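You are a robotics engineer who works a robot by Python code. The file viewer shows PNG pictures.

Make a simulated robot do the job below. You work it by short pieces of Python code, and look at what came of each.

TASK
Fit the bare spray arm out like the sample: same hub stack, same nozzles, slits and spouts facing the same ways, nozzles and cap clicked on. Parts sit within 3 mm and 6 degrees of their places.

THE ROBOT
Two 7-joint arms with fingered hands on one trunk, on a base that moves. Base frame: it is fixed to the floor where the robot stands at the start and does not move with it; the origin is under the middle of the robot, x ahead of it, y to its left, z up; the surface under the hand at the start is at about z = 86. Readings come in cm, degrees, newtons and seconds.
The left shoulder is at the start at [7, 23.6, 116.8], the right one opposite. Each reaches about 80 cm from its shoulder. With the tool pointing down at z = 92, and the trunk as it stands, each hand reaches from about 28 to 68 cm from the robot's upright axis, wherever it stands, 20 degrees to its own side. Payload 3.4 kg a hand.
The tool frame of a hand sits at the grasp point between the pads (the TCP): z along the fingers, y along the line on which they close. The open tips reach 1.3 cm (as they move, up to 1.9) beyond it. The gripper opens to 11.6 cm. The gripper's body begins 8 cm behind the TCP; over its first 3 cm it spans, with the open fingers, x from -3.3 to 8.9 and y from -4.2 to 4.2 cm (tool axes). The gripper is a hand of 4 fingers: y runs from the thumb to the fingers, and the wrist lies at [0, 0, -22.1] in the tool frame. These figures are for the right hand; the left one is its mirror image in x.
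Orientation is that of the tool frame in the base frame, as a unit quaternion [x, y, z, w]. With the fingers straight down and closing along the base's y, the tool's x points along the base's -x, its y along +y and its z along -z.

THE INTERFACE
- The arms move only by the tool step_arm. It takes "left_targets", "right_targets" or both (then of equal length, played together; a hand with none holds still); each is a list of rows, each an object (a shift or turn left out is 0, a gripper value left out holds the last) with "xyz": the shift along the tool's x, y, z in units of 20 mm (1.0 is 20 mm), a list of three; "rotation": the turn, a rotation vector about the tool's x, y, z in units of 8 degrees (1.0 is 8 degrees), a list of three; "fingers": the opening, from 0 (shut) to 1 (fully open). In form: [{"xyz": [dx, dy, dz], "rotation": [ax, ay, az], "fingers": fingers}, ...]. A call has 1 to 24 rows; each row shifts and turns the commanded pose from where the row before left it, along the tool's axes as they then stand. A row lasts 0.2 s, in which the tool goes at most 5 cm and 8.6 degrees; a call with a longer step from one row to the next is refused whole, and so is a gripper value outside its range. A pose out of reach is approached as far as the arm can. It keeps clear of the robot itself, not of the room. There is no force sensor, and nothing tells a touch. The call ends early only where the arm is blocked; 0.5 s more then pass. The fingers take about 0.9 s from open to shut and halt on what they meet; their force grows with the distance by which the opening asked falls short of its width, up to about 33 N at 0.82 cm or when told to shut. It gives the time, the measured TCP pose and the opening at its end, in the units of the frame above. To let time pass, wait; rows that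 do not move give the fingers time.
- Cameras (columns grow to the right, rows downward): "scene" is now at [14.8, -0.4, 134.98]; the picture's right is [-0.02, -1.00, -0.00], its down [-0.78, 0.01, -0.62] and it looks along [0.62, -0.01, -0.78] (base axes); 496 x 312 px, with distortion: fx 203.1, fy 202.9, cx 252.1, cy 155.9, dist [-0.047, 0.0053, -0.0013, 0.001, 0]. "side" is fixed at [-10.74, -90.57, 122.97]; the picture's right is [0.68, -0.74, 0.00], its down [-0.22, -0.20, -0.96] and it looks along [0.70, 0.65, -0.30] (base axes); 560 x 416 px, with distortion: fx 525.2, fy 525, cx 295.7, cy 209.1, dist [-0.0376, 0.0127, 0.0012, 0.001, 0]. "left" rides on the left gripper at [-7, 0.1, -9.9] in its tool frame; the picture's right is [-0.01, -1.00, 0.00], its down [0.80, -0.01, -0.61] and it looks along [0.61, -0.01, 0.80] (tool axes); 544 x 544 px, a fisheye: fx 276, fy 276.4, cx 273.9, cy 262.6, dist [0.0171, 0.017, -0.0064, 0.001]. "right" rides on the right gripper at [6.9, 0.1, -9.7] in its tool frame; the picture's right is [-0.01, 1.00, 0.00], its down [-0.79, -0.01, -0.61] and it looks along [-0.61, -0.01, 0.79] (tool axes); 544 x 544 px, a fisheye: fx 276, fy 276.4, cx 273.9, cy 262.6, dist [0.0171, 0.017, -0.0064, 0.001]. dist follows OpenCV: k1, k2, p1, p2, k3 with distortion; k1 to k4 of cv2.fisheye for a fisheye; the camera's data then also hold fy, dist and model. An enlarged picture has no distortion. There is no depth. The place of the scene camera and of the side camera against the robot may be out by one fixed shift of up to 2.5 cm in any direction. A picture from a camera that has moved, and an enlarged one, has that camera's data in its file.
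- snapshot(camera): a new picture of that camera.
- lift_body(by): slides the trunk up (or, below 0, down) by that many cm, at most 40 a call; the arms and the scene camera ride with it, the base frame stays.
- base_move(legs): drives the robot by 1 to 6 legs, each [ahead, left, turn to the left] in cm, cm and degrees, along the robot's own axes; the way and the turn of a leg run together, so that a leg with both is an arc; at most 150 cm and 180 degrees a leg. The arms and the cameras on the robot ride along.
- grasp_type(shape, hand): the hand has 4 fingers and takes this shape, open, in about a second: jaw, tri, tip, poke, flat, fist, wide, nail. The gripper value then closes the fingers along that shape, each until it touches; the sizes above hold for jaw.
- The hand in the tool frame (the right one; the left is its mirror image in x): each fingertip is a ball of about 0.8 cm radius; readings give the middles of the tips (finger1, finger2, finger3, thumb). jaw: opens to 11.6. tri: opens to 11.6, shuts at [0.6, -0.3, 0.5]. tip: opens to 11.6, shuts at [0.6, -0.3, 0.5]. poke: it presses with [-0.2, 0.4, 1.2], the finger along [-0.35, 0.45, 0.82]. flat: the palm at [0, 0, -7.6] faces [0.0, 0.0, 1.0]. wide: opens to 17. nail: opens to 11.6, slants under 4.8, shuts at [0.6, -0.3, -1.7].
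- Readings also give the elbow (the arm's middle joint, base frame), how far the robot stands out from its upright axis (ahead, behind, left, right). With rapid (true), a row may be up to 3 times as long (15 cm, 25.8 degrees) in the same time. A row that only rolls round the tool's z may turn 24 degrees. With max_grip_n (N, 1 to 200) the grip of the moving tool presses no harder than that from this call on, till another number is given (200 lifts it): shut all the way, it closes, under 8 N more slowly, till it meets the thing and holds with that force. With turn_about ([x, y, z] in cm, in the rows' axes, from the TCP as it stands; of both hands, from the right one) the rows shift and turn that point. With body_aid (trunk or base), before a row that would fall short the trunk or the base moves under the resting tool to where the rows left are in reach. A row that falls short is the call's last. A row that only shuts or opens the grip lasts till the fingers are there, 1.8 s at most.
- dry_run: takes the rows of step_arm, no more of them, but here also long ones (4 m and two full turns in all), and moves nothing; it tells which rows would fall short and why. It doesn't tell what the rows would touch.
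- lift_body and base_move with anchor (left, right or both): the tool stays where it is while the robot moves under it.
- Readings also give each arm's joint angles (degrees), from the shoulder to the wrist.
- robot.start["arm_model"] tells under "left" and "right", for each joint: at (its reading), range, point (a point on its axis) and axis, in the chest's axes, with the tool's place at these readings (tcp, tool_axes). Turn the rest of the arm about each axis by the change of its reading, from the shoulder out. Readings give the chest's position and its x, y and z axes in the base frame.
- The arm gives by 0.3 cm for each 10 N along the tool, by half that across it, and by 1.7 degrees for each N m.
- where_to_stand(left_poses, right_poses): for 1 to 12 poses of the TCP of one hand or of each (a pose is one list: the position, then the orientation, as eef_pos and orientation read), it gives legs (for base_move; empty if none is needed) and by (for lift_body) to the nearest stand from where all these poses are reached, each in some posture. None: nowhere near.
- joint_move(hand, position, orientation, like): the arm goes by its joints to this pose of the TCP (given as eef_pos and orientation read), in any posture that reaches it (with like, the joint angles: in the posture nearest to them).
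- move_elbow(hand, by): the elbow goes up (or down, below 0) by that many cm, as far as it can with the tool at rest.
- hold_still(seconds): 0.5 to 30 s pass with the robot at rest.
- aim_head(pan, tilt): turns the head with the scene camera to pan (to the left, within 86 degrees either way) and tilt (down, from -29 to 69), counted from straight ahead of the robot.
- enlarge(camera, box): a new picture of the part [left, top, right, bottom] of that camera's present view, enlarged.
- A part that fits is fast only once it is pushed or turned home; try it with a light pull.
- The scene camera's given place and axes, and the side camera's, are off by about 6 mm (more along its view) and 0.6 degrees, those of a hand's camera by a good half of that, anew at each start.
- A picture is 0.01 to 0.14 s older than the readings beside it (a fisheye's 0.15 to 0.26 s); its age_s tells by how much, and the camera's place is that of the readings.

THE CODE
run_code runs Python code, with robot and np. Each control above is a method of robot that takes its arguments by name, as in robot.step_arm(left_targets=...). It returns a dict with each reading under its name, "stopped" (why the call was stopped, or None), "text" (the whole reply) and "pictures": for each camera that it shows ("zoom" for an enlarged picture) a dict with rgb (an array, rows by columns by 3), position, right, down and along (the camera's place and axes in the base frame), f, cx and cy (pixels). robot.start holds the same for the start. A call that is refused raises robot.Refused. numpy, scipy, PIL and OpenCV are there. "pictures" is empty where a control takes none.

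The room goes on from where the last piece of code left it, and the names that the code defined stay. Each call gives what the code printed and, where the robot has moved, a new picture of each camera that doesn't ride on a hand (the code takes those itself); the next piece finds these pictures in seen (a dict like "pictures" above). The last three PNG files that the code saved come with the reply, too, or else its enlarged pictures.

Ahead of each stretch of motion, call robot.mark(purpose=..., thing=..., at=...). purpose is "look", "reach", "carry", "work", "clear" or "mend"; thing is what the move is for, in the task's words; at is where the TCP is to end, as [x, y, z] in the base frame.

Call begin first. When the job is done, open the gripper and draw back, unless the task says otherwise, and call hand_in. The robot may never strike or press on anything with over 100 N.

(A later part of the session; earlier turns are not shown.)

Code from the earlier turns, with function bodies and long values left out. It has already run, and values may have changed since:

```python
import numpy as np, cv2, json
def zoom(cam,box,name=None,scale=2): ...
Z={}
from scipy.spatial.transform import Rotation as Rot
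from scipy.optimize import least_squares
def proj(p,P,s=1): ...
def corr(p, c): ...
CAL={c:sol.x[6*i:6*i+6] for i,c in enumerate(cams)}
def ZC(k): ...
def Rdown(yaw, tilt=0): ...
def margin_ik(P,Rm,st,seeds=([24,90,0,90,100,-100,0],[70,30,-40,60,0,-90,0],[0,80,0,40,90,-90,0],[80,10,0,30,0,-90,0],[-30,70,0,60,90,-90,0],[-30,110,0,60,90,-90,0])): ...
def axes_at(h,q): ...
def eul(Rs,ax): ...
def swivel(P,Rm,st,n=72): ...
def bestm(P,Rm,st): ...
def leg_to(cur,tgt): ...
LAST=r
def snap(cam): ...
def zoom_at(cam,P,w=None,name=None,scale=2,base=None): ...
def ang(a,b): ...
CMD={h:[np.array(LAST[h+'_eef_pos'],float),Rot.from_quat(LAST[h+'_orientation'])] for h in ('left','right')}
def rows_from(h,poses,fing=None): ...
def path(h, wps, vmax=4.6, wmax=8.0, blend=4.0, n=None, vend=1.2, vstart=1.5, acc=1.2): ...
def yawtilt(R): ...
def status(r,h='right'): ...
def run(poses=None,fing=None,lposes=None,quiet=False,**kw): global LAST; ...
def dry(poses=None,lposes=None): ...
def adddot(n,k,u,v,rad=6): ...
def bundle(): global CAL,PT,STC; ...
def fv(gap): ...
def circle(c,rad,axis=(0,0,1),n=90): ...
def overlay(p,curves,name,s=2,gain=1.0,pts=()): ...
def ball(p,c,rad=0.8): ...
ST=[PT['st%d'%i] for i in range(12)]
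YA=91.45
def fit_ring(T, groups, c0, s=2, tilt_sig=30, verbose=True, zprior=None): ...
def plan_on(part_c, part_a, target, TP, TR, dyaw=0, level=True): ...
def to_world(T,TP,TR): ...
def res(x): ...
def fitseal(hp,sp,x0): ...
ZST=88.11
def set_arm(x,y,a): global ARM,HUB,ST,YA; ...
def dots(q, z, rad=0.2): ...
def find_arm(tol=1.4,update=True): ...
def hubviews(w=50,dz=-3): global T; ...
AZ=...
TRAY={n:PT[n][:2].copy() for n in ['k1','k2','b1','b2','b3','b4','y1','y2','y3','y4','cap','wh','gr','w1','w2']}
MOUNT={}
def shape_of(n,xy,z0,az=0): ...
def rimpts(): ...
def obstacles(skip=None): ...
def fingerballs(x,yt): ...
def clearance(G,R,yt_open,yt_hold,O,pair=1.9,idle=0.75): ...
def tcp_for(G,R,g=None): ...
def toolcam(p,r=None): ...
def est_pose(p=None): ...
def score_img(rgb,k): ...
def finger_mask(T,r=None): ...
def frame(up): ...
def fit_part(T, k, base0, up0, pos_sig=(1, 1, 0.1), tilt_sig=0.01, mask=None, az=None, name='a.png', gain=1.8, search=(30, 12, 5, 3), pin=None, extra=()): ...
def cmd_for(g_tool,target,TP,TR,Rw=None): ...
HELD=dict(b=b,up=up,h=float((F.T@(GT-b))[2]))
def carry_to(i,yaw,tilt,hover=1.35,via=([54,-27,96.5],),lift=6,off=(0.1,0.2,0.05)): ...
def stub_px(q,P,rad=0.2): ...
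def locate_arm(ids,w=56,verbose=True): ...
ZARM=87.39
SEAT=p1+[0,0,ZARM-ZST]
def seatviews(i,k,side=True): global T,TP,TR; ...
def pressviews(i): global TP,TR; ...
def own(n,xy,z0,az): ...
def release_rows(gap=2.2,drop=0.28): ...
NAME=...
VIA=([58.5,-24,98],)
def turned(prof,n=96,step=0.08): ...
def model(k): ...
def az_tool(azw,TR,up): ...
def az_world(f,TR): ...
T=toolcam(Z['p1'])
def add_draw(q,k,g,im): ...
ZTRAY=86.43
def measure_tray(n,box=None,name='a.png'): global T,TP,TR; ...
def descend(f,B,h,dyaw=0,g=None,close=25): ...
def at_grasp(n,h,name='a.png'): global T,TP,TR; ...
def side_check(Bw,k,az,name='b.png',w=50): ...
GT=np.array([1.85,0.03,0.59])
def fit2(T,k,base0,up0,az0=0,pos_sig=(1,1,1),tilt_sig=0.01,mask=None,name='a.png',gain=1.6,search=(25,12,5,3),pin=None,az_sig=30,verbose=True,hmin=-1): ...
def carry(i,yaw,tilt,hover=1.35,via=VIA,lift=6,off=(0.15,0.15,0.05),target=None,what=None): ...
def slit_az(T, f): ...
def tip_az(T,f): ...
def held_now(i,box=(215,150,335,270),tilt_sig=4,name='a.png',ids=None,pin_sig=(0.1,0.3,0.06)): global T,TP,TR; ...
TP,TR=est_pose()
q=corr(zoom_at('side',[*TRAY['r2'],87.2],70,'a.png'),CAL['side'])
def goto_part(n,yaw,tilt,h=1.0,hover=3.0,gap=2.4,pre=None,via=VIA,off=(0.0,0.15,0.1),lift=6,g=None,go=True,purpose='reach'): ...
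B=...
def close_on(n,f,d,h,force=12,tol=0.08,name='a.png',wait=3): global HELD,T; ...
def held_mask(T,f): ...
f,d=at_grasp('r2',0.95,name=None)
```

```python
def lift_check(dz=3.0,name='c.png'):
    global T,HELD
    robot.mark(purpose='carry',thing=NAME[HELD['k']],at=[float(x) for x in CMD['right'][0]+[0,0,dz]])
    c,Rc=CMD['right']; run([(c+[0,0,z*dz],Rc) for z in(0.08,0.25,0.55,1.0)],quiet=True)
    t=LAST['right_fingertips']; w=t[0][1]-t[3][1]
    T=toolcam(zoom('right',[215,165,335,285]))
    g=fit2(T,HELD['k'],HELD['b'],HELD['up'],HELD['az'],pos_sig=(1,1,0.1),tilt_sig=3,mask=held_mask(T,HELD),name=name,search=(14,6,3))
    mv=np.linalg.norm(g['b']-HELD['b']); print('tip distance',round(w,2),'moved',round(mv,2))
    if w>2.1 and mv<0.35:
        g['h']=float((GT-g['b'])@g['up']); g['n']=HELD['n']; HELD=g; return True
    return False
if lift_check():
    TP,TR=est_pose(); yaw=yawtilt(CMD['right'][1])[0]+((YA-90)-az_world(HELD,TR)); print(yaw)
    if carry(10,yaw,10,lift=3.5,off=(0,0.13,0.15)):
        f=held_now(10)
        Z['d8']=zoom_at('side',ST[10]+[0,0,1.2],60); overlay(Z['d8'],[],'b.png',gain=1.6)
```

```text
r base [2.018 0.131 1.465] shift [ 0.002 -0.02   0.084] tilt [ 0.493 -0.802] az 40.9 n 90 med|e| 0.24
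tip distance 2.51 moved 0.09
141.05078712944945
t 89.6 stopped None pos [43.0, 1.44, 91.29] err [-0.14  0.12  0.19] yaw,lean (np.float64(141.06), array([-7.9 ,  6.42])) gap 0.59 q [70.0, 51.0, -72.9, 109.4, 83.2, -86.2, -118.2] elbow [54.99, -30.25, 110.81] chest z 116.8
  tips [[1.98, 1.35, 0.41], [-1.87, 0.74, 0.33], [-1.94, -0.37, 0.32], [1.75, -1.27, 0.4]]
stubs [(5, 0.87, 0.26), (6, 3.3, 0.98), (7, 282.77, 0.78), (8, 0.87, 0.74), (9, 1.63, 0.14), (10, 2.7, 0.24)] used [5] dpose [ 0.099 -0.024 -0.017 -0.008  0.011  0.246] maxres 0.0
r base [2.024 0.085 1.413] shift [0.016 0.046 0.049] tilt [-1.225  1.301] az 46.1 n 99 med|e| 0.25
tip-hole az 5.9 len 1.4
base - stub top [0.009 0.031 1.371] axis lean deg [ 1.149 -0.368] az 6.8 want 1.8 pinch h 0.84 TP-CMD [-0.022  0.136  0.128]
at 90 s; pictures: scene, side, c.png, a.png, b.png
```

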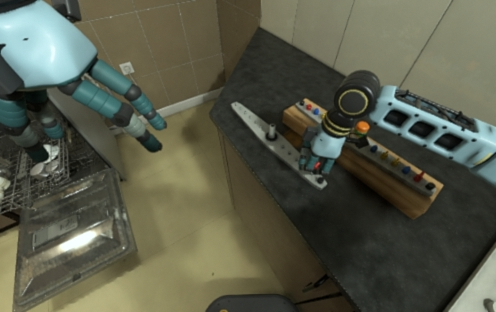

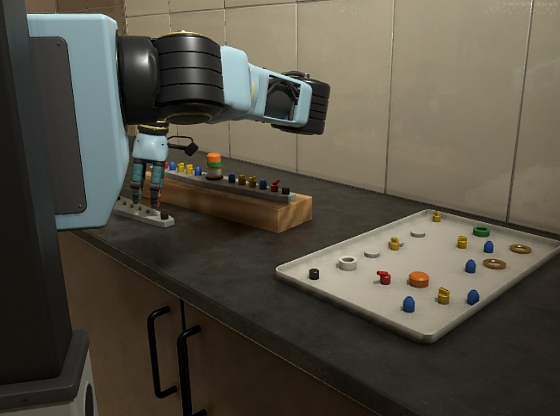

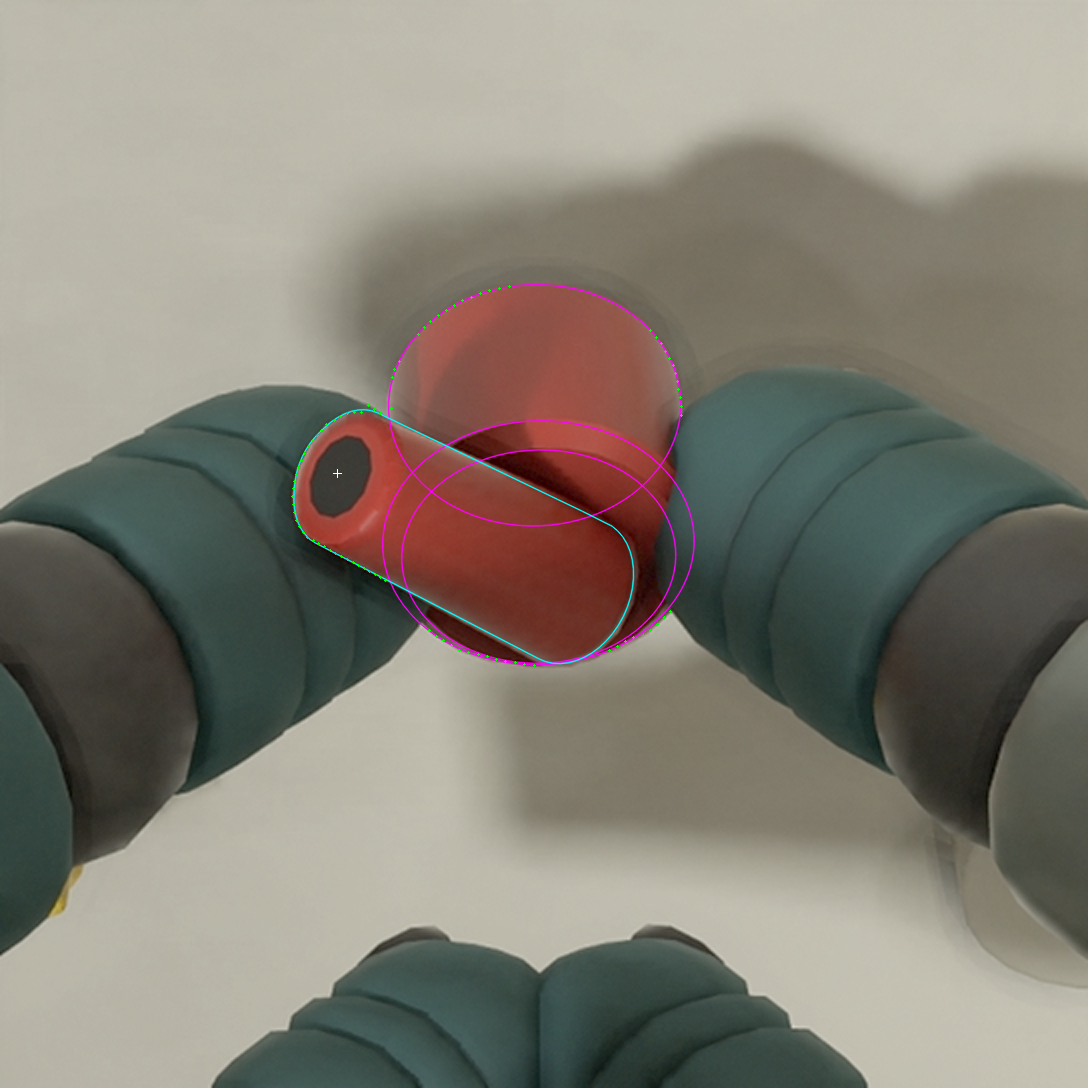

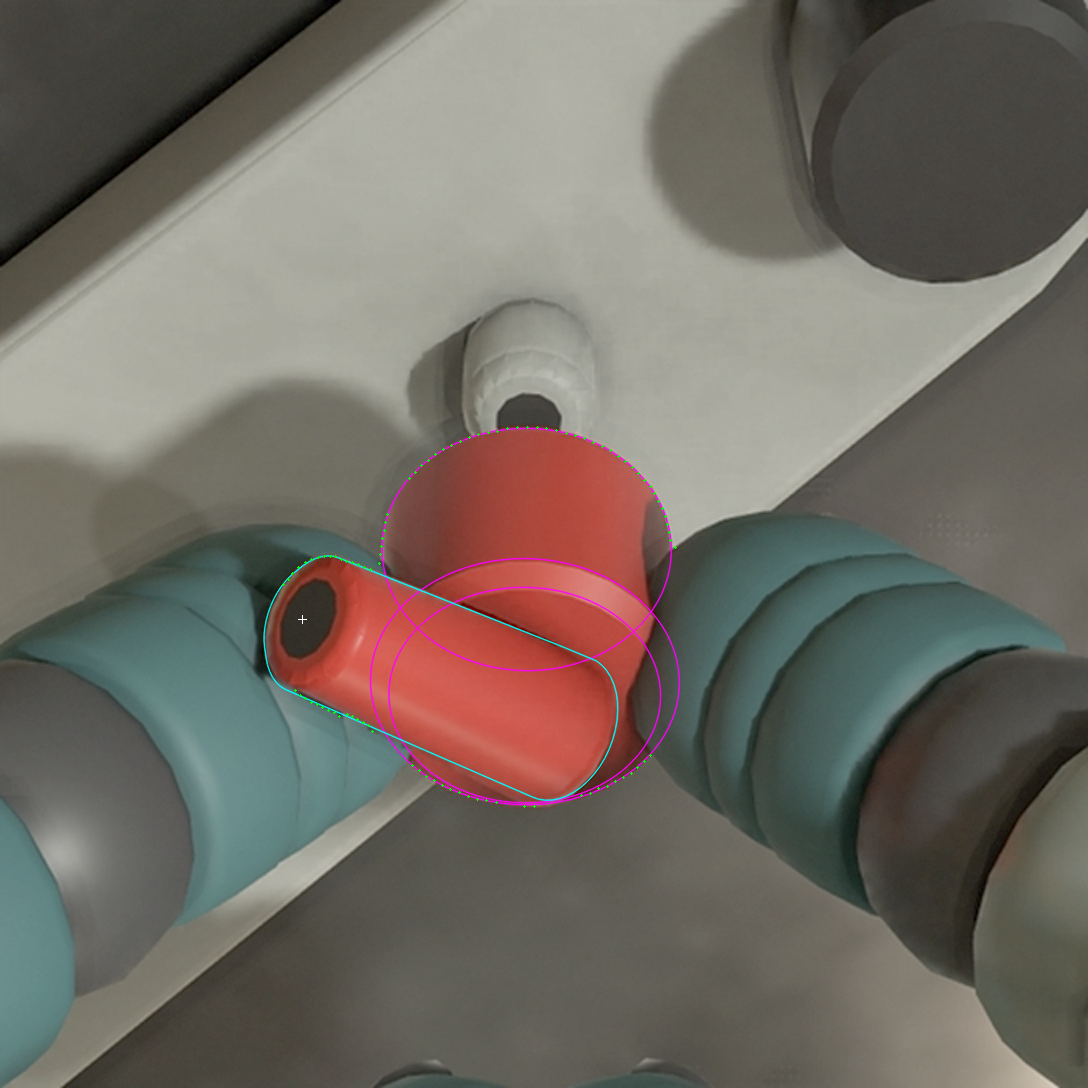

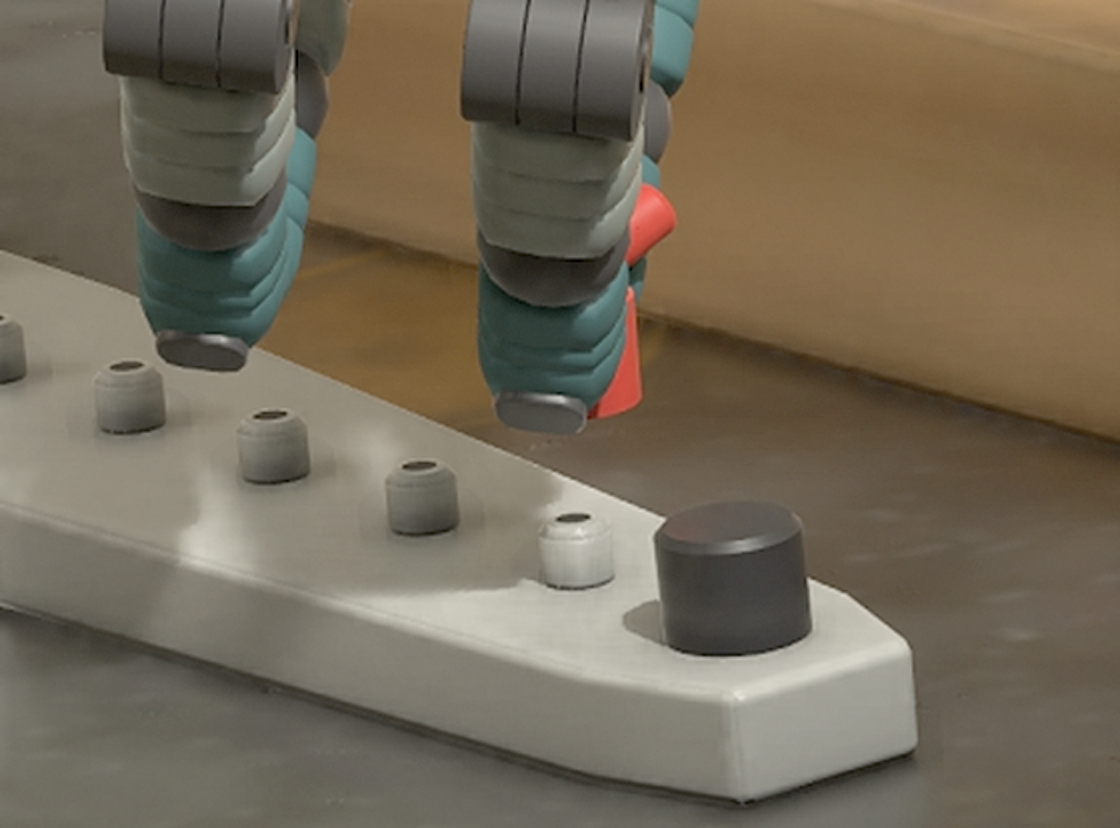

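```python
def locate_arm(ids,w=56,verbose=True,manual=(),use_mounted=True,z_sig=0.1):
    base=snap('right'); p0,R0_=est_pose(base); O=[]; Bw=to_world(toolcam(base),p0,R0_); fm=finger_mask(toolcam(base)); log=[]
    for i in ids:
        P=ST[i] if i not in MOUNT else np.array([*ST[i][:2],ZARM+0.7]); u,v=proj(Bw,P)[0]
        if not(w/2<u<544-w/2 and 14<v<395) or fm[int(v),int(u)]: continue
        if i in MOUNT:
            if not use_mounted or np.linalg.norm(P-Bw['position'])>17 or v<35: continue
            ww=45; v=max(v,ww); p=toolcam(zoom('right',[int(u-ww),int(v-ww),int(u+ww),int(v+ww)])); up=R0_.inv().apply([0,0,1]); k=MOUNT[i][0]
            try: g=fit2(p,k,R0_.inv().apply(np.array([*ST[i][:2],ZARM])-p0),up,az_tool(YA-90+(180 if i==1 else 0),R0_,up),pos_sig=(1,1,0.1),az_sig=3,mask=finger_mask(p),name=None,verbose=False,search=(30,14,6))
            except Exception as e: continue
            log.append((i,k,round(g['err'],2)))
            if g['err']<0.75: O.append((i,p,P,*proj(p,g['b']+0.7*up)[0],0.025))
            continue
        v=max(v,w/2); p=toolcam(zoom('right',[int(u-w/2),int(v-w/2),int(u+w/2),int(v+w/2)])); s=stub_px(to_world(p,p0,R0_),P)
        if s:
            log.append((i,round(float(s[2]),2),round(float(s[3]),2)))
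            if 0.8<s[2]<1.12 and s[3]<0.75: O.append((i,p,P,s[0],s[1],0.007))
    for i,p,u,v in manual: O.append((i,p,ST[i],(u+.5)/2-.5,(v+.5)/2-.5,0.012))
    def res(x):
        R=R0_*Rot.from_rotvec(np.radians(x[3:])); r=[]
        for i,q,P,u,v,sg in O:
            P=R.inv().apply(P-p0-x[:3]); r+=list((proj(q,P)[0]-[u,v])/q['f']*np.linalg.norm(P-q['position'])/sg)
        return np.r_[r,x[:3]/[0.25,0.25,z_sig],x[3:]/[0.15,0.15,0.6]]
    s_=least_squares(res,np.zeros(6),loss='soft_l1'); x=s_.x; e=np.linalg.norm(s_.fun[:-6].reshape(-1,2),axis=1)
    if verbose: print('marks',log,'used',[(o[0],round(float(k*o[5]),3)) for o,k in zip(O,e)],'dpose',x)
    return p0+x[:3],R0_*Rot.from_rotvec(np.radians(x[3:]))
TP,TR=locate_arm([11,9,8,7,6,5,4,3,2],manual=[(10,T,529.5,422)])
print('base - stub top',TP+TR.apply(f['b'])-ST[10],az_world(f,TR),'TP-CMD',TP-CMD['right'][0])
q=corr(Z['d8'],CAL['side']); sh=np.mean([proj(q,ST[i],2)[0]-uv for i,uv in [(10,(573,518)),(9,(419,465)),(8,(270,415)),(7,(126,366))]],0); print(sh)
q['cx']-=sh[0]/2; q['cy']-=sh[1]/2
R_=np.stack([f['dir'],np.cross(f['up'],f['dir']),f['up']],1); cv=[]
for M in model('r'):
    P=TP+TR.apply(f['b']+M@R_.T); hl=cv2.convexHull(proj(q,P).astype(np.float32),returnPoints=False)[:,0]; cv.append((P[np.r_[hl,hl[0]]],(0,255,255)))
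overlay(q,cv,'b.png',gain=1.6)
```

```text
marks [(11, 'k', 0.42), (5, 0.86, 0.25), (4, 0.87, 0.25), (3, 0.86, 0.28), (2, 0.82, 0.31)] used [(11, 0.003), (5, 0.002), (4, 0.01), (3, 0.004), (2, 0.011), (10, 0.004)] dpose [ 0.136 -0.078 -0.021  0.037 -0.027  0.166]
base - stub top [ 0.047 -0.019  1.366] 6.842130873282596 TP-CMD [0.015 0.082 0.124]
[ 0.091 -0.518]
at 90 s; pictures: b.png
```

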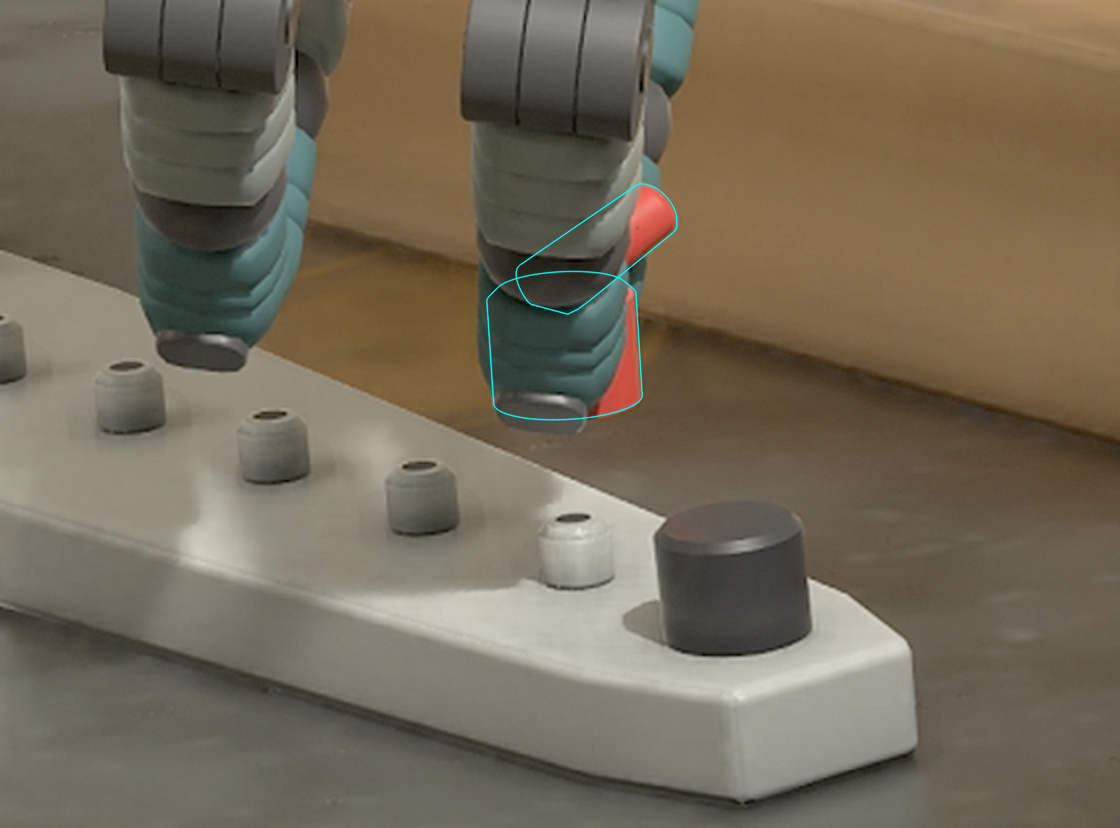

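```python
def insert(i,f,dyaw=0,stop=0.22):
    global HELD,SEAT
    HELD=f; robot.mark(purpose='work',thing=NAME[f['k']]+', set on its stub and pressed home',at=[float(x) for x in CMD['right'][0]-[0,0,2]])
    Rw=Rot.from_euler('z',dyaw,degrees=True); g=f['b']+0.25*f['up']; p1,R1_=cmd_for(g,ST[i]+[0,0,0.25],TP,TR,Rw); SEAT=p1+[0,0,ZARM-ZST]
    h0=CMD['right'][0][2]-p1[2]; d=ZST-ZARM-stop
    run([(p1+[0,0,z],R1_) for z in(max(0.62*h0,0.7),0.5,0.22,0.03,-0.15,-0.33,-d)])
def on_stub(i,name='a.png',side=True,manual=()):
    global T,TP,TR
    TP,TR=locate_arm([j for j in range(12) if j!=i and abs(j-i)<9],verbose=False); T=toolcam(zoom('right',[215,165,335,285])); k=HELD['k']
    up=TR.inv().apply([0,0,1]); b0=HELD['b']
    f=fit2(T,k,b0,HELD['up'],HELD['az'],pos_sig=(1,1,1),tilt_sig=4,mask=held_mask(T,HELD),name=name,search=(18,8,4),pin=(TR.inv().apply(ST[i]-TP)-0.2*up,0.3,(0.06,0.06,5)))
    s=''
    if k=='y': f['dir']=slit_az(T,f)[0]
    if k=='r': s='tip az %.1f'%az_world({'dir':tip_az(T,f)[0]},TR)
    f['h']=float((GT-f['b'])@f['up']); f['n']=HELD['n']
    print('base - seat',TP+TR.apply(f['b'])-[*ST[i][:2],ZARM],'lean',np.degrees(TR.apply(f['up'])[:2]),'az',round(az_world(f,TR),1),s,'want',round(YA-90,1),'pinch h',round(f['h'],2),'TP-CMD',TP-CMD['right'][0])
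    if side: Z['d8']=zoom_at('side',ST[i]+[0,0,.5],50); overlay(Z['d8'],[],'b.png',gain=1.6)
    return f
insert(10,f,-4.6)
f=on_stub(10)
```

```text
t 91.4 stopped None pos [43.07, 1.61, 89.55] err [-0.12  0.17  0.31] yaw,lean (np.float64(136.77), array([-7.31,  6.95])) gap 0.59 q [68.1, 50.9, -73.7, 109.1, 80.7, -84.1, -114.1] elbow [54.82, -30.44, 110.08] chest z 116.81
  tips [[1.98, 1.35, 0.41], [-1.87, 0.74, 0.33], [-1.94, -0.37, 0.32], [1.75, -1.27, 0.4]]
r base [2.023 0.081 1.334] shift [0.012 0.003 0.079] tilt [0.162 0.087] az 45.7 n 119 med|e| 0.2
base - seat [ 0.04  -0.011  0.545] lean [ 0.989 -0.595] az 2.4 tip az 3.3 want 1.8 pinch h 0.76 TP-CMD [0.039 0.072 0.366]
at 91 s; pictures: scene, side, a.png, b.png
```

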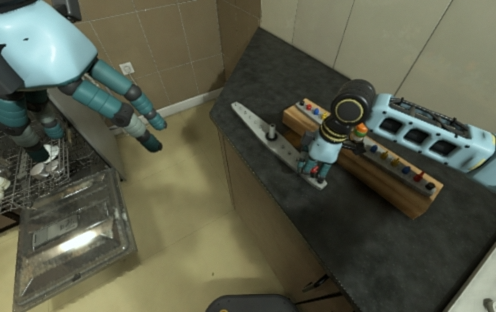

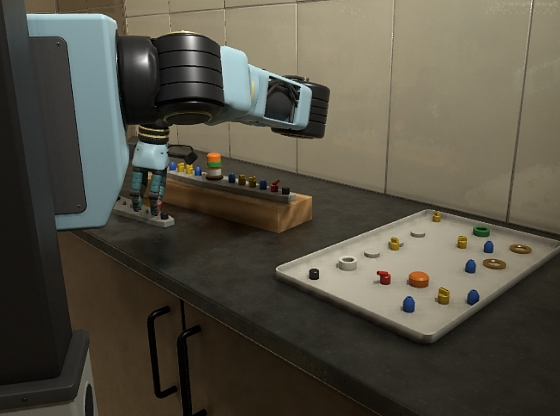

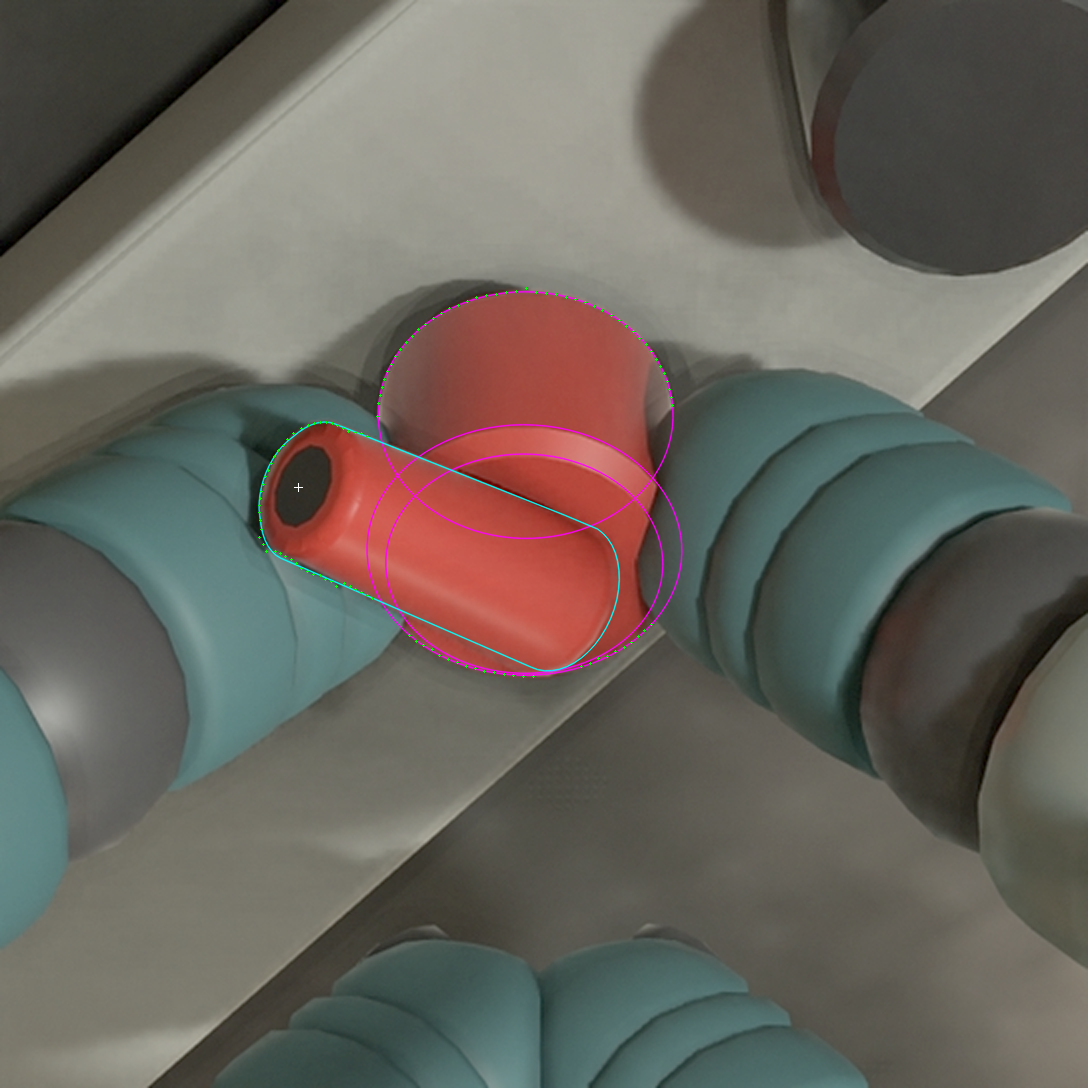

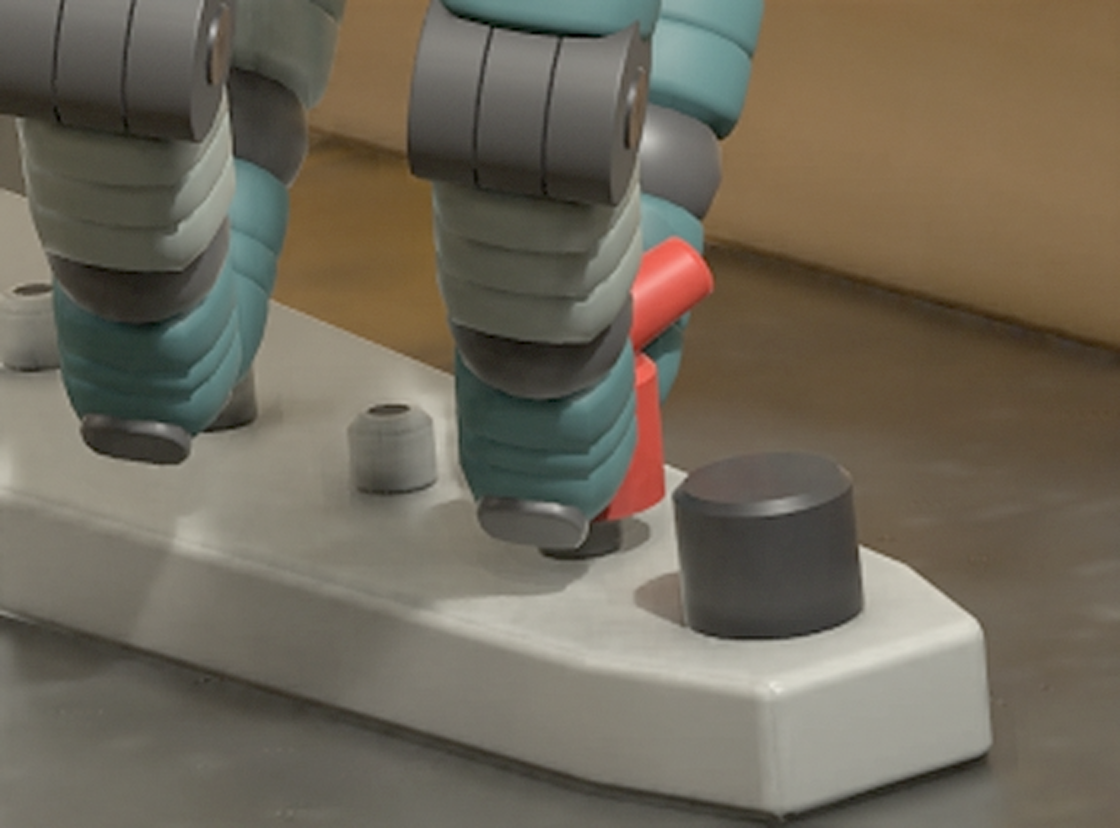

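```python
c,Rc=CMD['right']; HELD=f
r=run([(c+v,Rc) for v in np.array([[0,0,.2],[-.04,.01,.3],[-.08,.02,.22],[-.05,.07,.16],[-.05,-.05,.1],[-.05,.01,.04],[-.05,.01,-.02]])])
f=on_stub(10)
```

```text
t 92.8 stopped None pos [43.06, 1.61, 89.54] err [-0.08  0.16  0.32] yaw,lean (np.float64(136.77), array([-7.31,  6.95])) gap 0.59 q [68.0, 50.9, -73.7, 109.1, 80.7, -84.1, -114.1] elbow [54.82, -30.44, 110.08] chest z 116.81
  tips [[1.98, 1.35, 0.41], [-1.87, 0.74, 0.33], [-1.94, -0.37, 0.32], [1.75, -1.27, 0.4]]
r base [2.029 0.078 1.334] shift [ 0.005  0.004 -0.002] tilt [ 0.322 -0.227] az 46.0 n 117 med|e| 0.2
base - seat [ 0.044 -0.012  0.503] lean [ 0.603 -0.646] az 2.7 tip az 3.6 want 1.8 pinch h 0.76 TP-CMD [0.086 0.062 0.345]
at 93 s; pictures: scene, side, a.png, b.png
```

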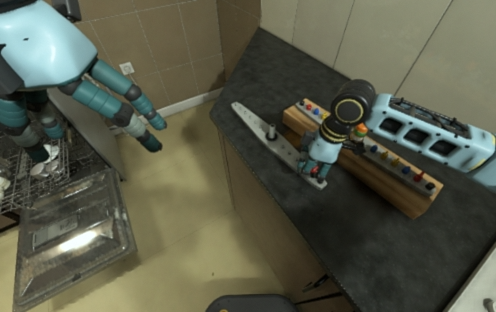

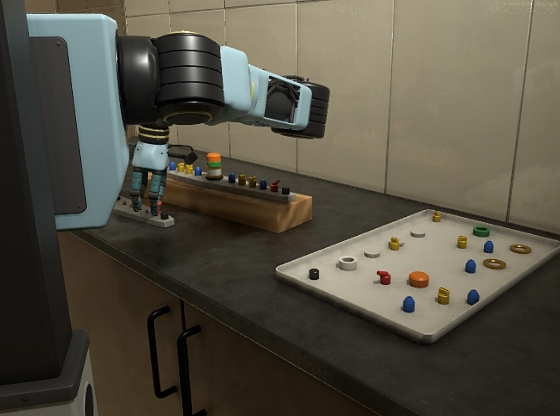

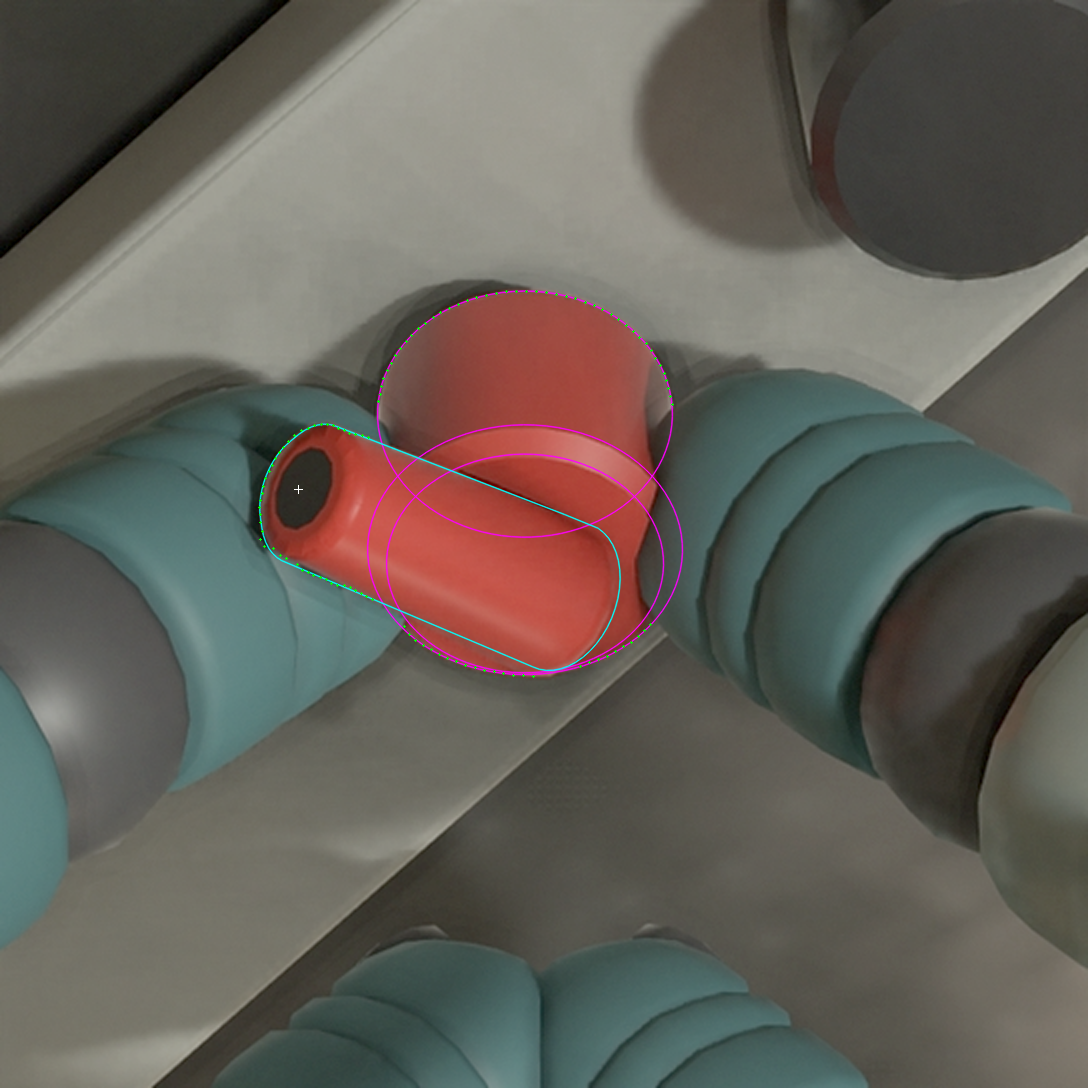

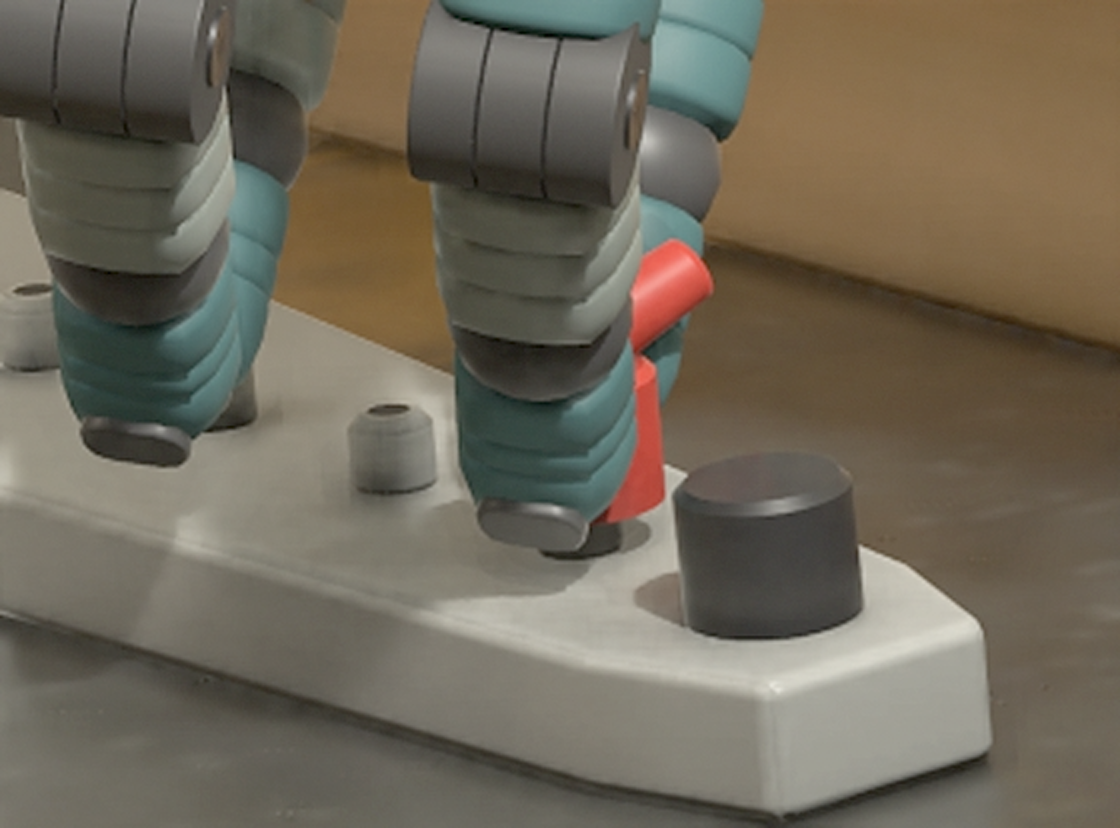

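```python
c,Rc=CMD['right']; HELD=f
r=run([(c+[0,0,-z],Rc) for z in(0,0.1,0.2,0.3)],max_grip_n=25)
f=on_stub(10)
```

```text
t 93.8 stopped None pos [43.14, 1.58, 89.32] err [0.   0.13 0.4 ] yaw,lean (np.float64(136.76), array([-7.25,  6.8 ])) gap 0.69 q [67.8, 50.7, -73.8, 108.9, 80.4, -83.9, -114.2] elbow [54.89, -30.59, 110.11] chest z 116.81
  tips [[1.98, 1.35, 0.41], [-1.91, 0.56, 0.37], [-1.94, -0.37, 0.32], [1.85, -1.16, 0.32]]
r base [2.027 0.104 1.237] shift [ 0.014 -0.027  0.096] tilt [1.652 0.041] az 45.2 n 106 med|e| 0.18
base - seat [ 0.046 -0.02   0.432] lean [-0.582 -1.822] az 1.7 tip az 1.0 want 1.8 pinch h 0.66 TP-CMD [0.093 0.086 0.475]
at 94 s; pictures: scene, side, a.png, b.png
```

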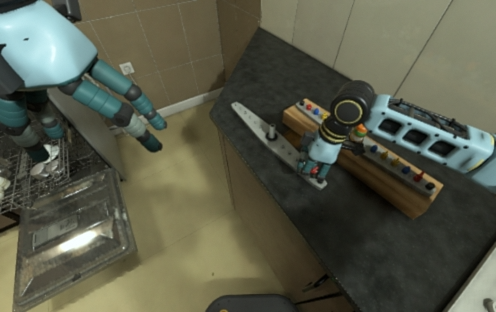

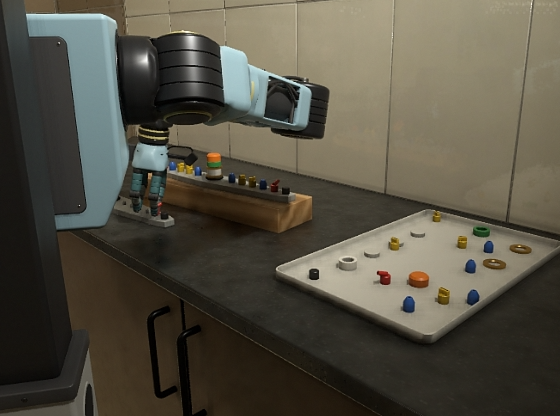

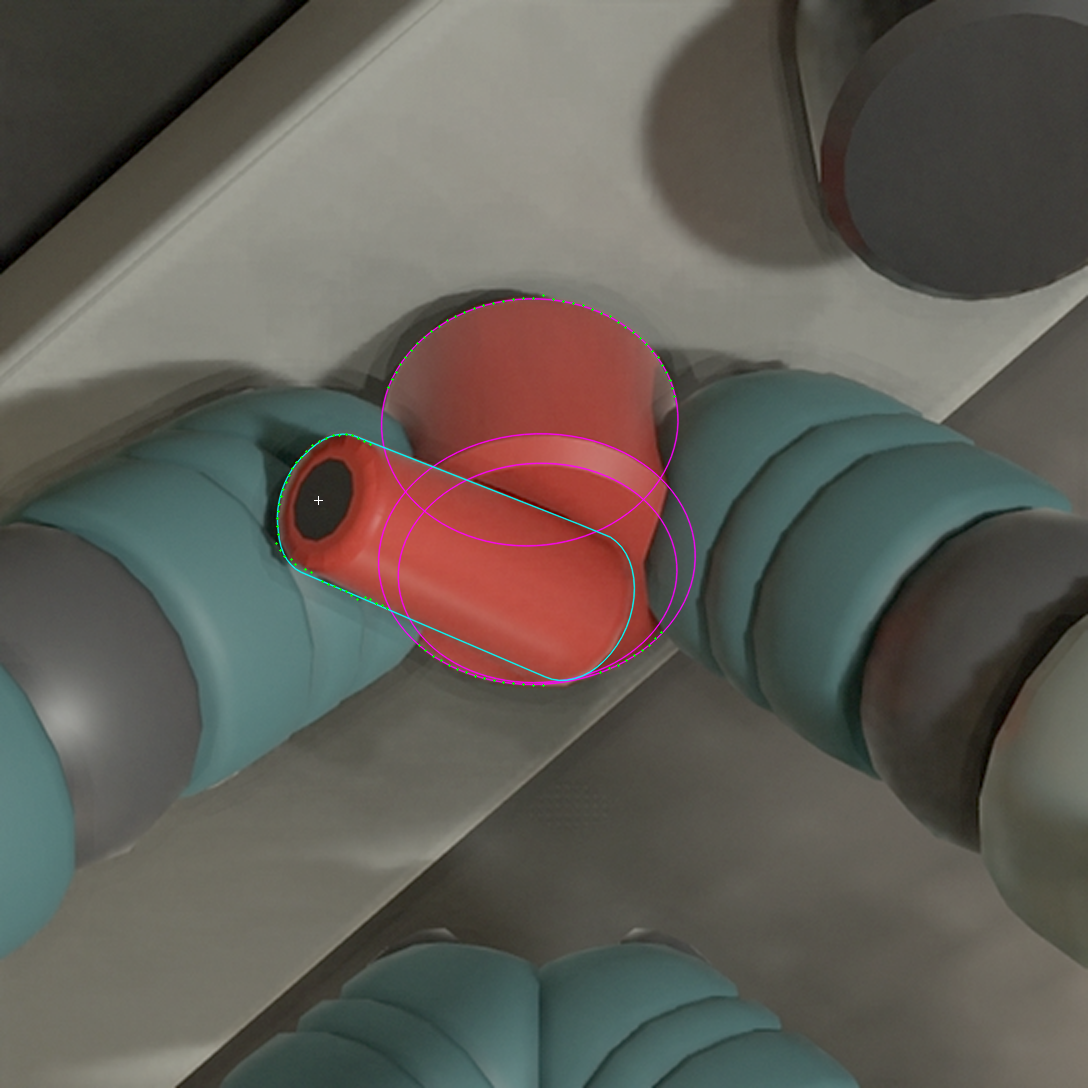

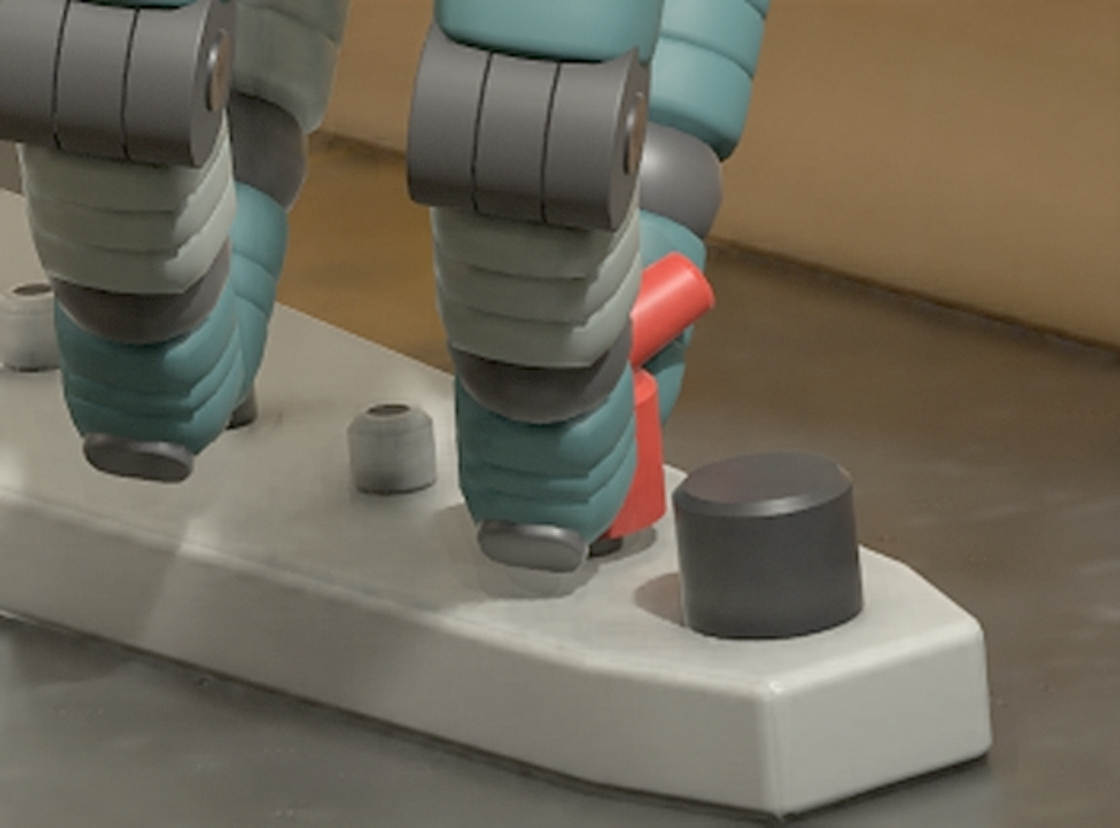

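```python
c,Rc=CMD['right']; HELD=f
r=run([(c+[0,0,z],Rc) for z in(0.25,0.5,0.7)])
f=on_stub(10)
```

```text
t 94.9 stopped None pos [43.08, 1.41, 89.74] err [-0.06 -0.04  0.12] yaw,lean (np.float64(136.75), array([-7.46,  6.89])) gap 0.68 q [68.0, 51.0, -73.5, 109.5, 80.8, -84.3, -113.9] elbow [55.16, -30.41, 110.48] chest z 116.71
  tips [[1.98, 1.35, 0.41], [-1.91, 0.56, 0.37], [-1.94, -0.37, 0.32], [1.85, -1.16, 0.32]]
r base [2.052 0.108 1.319] shift [ 0.012 -0.007 -0.084] tilt [-0.108 -0.157] az 45.4 n 108 med|e| 0.21
base - seat [ 0.075 -0.032  0.405] lean [-0.494 -1.75 ] az 1.9 tip az 1.1 want 1.8 pinch h 0.75 TP-CMD [ 0.117  0.078 -0.162]
at 95 s; pictures: scene, side, a.png, b.png
```

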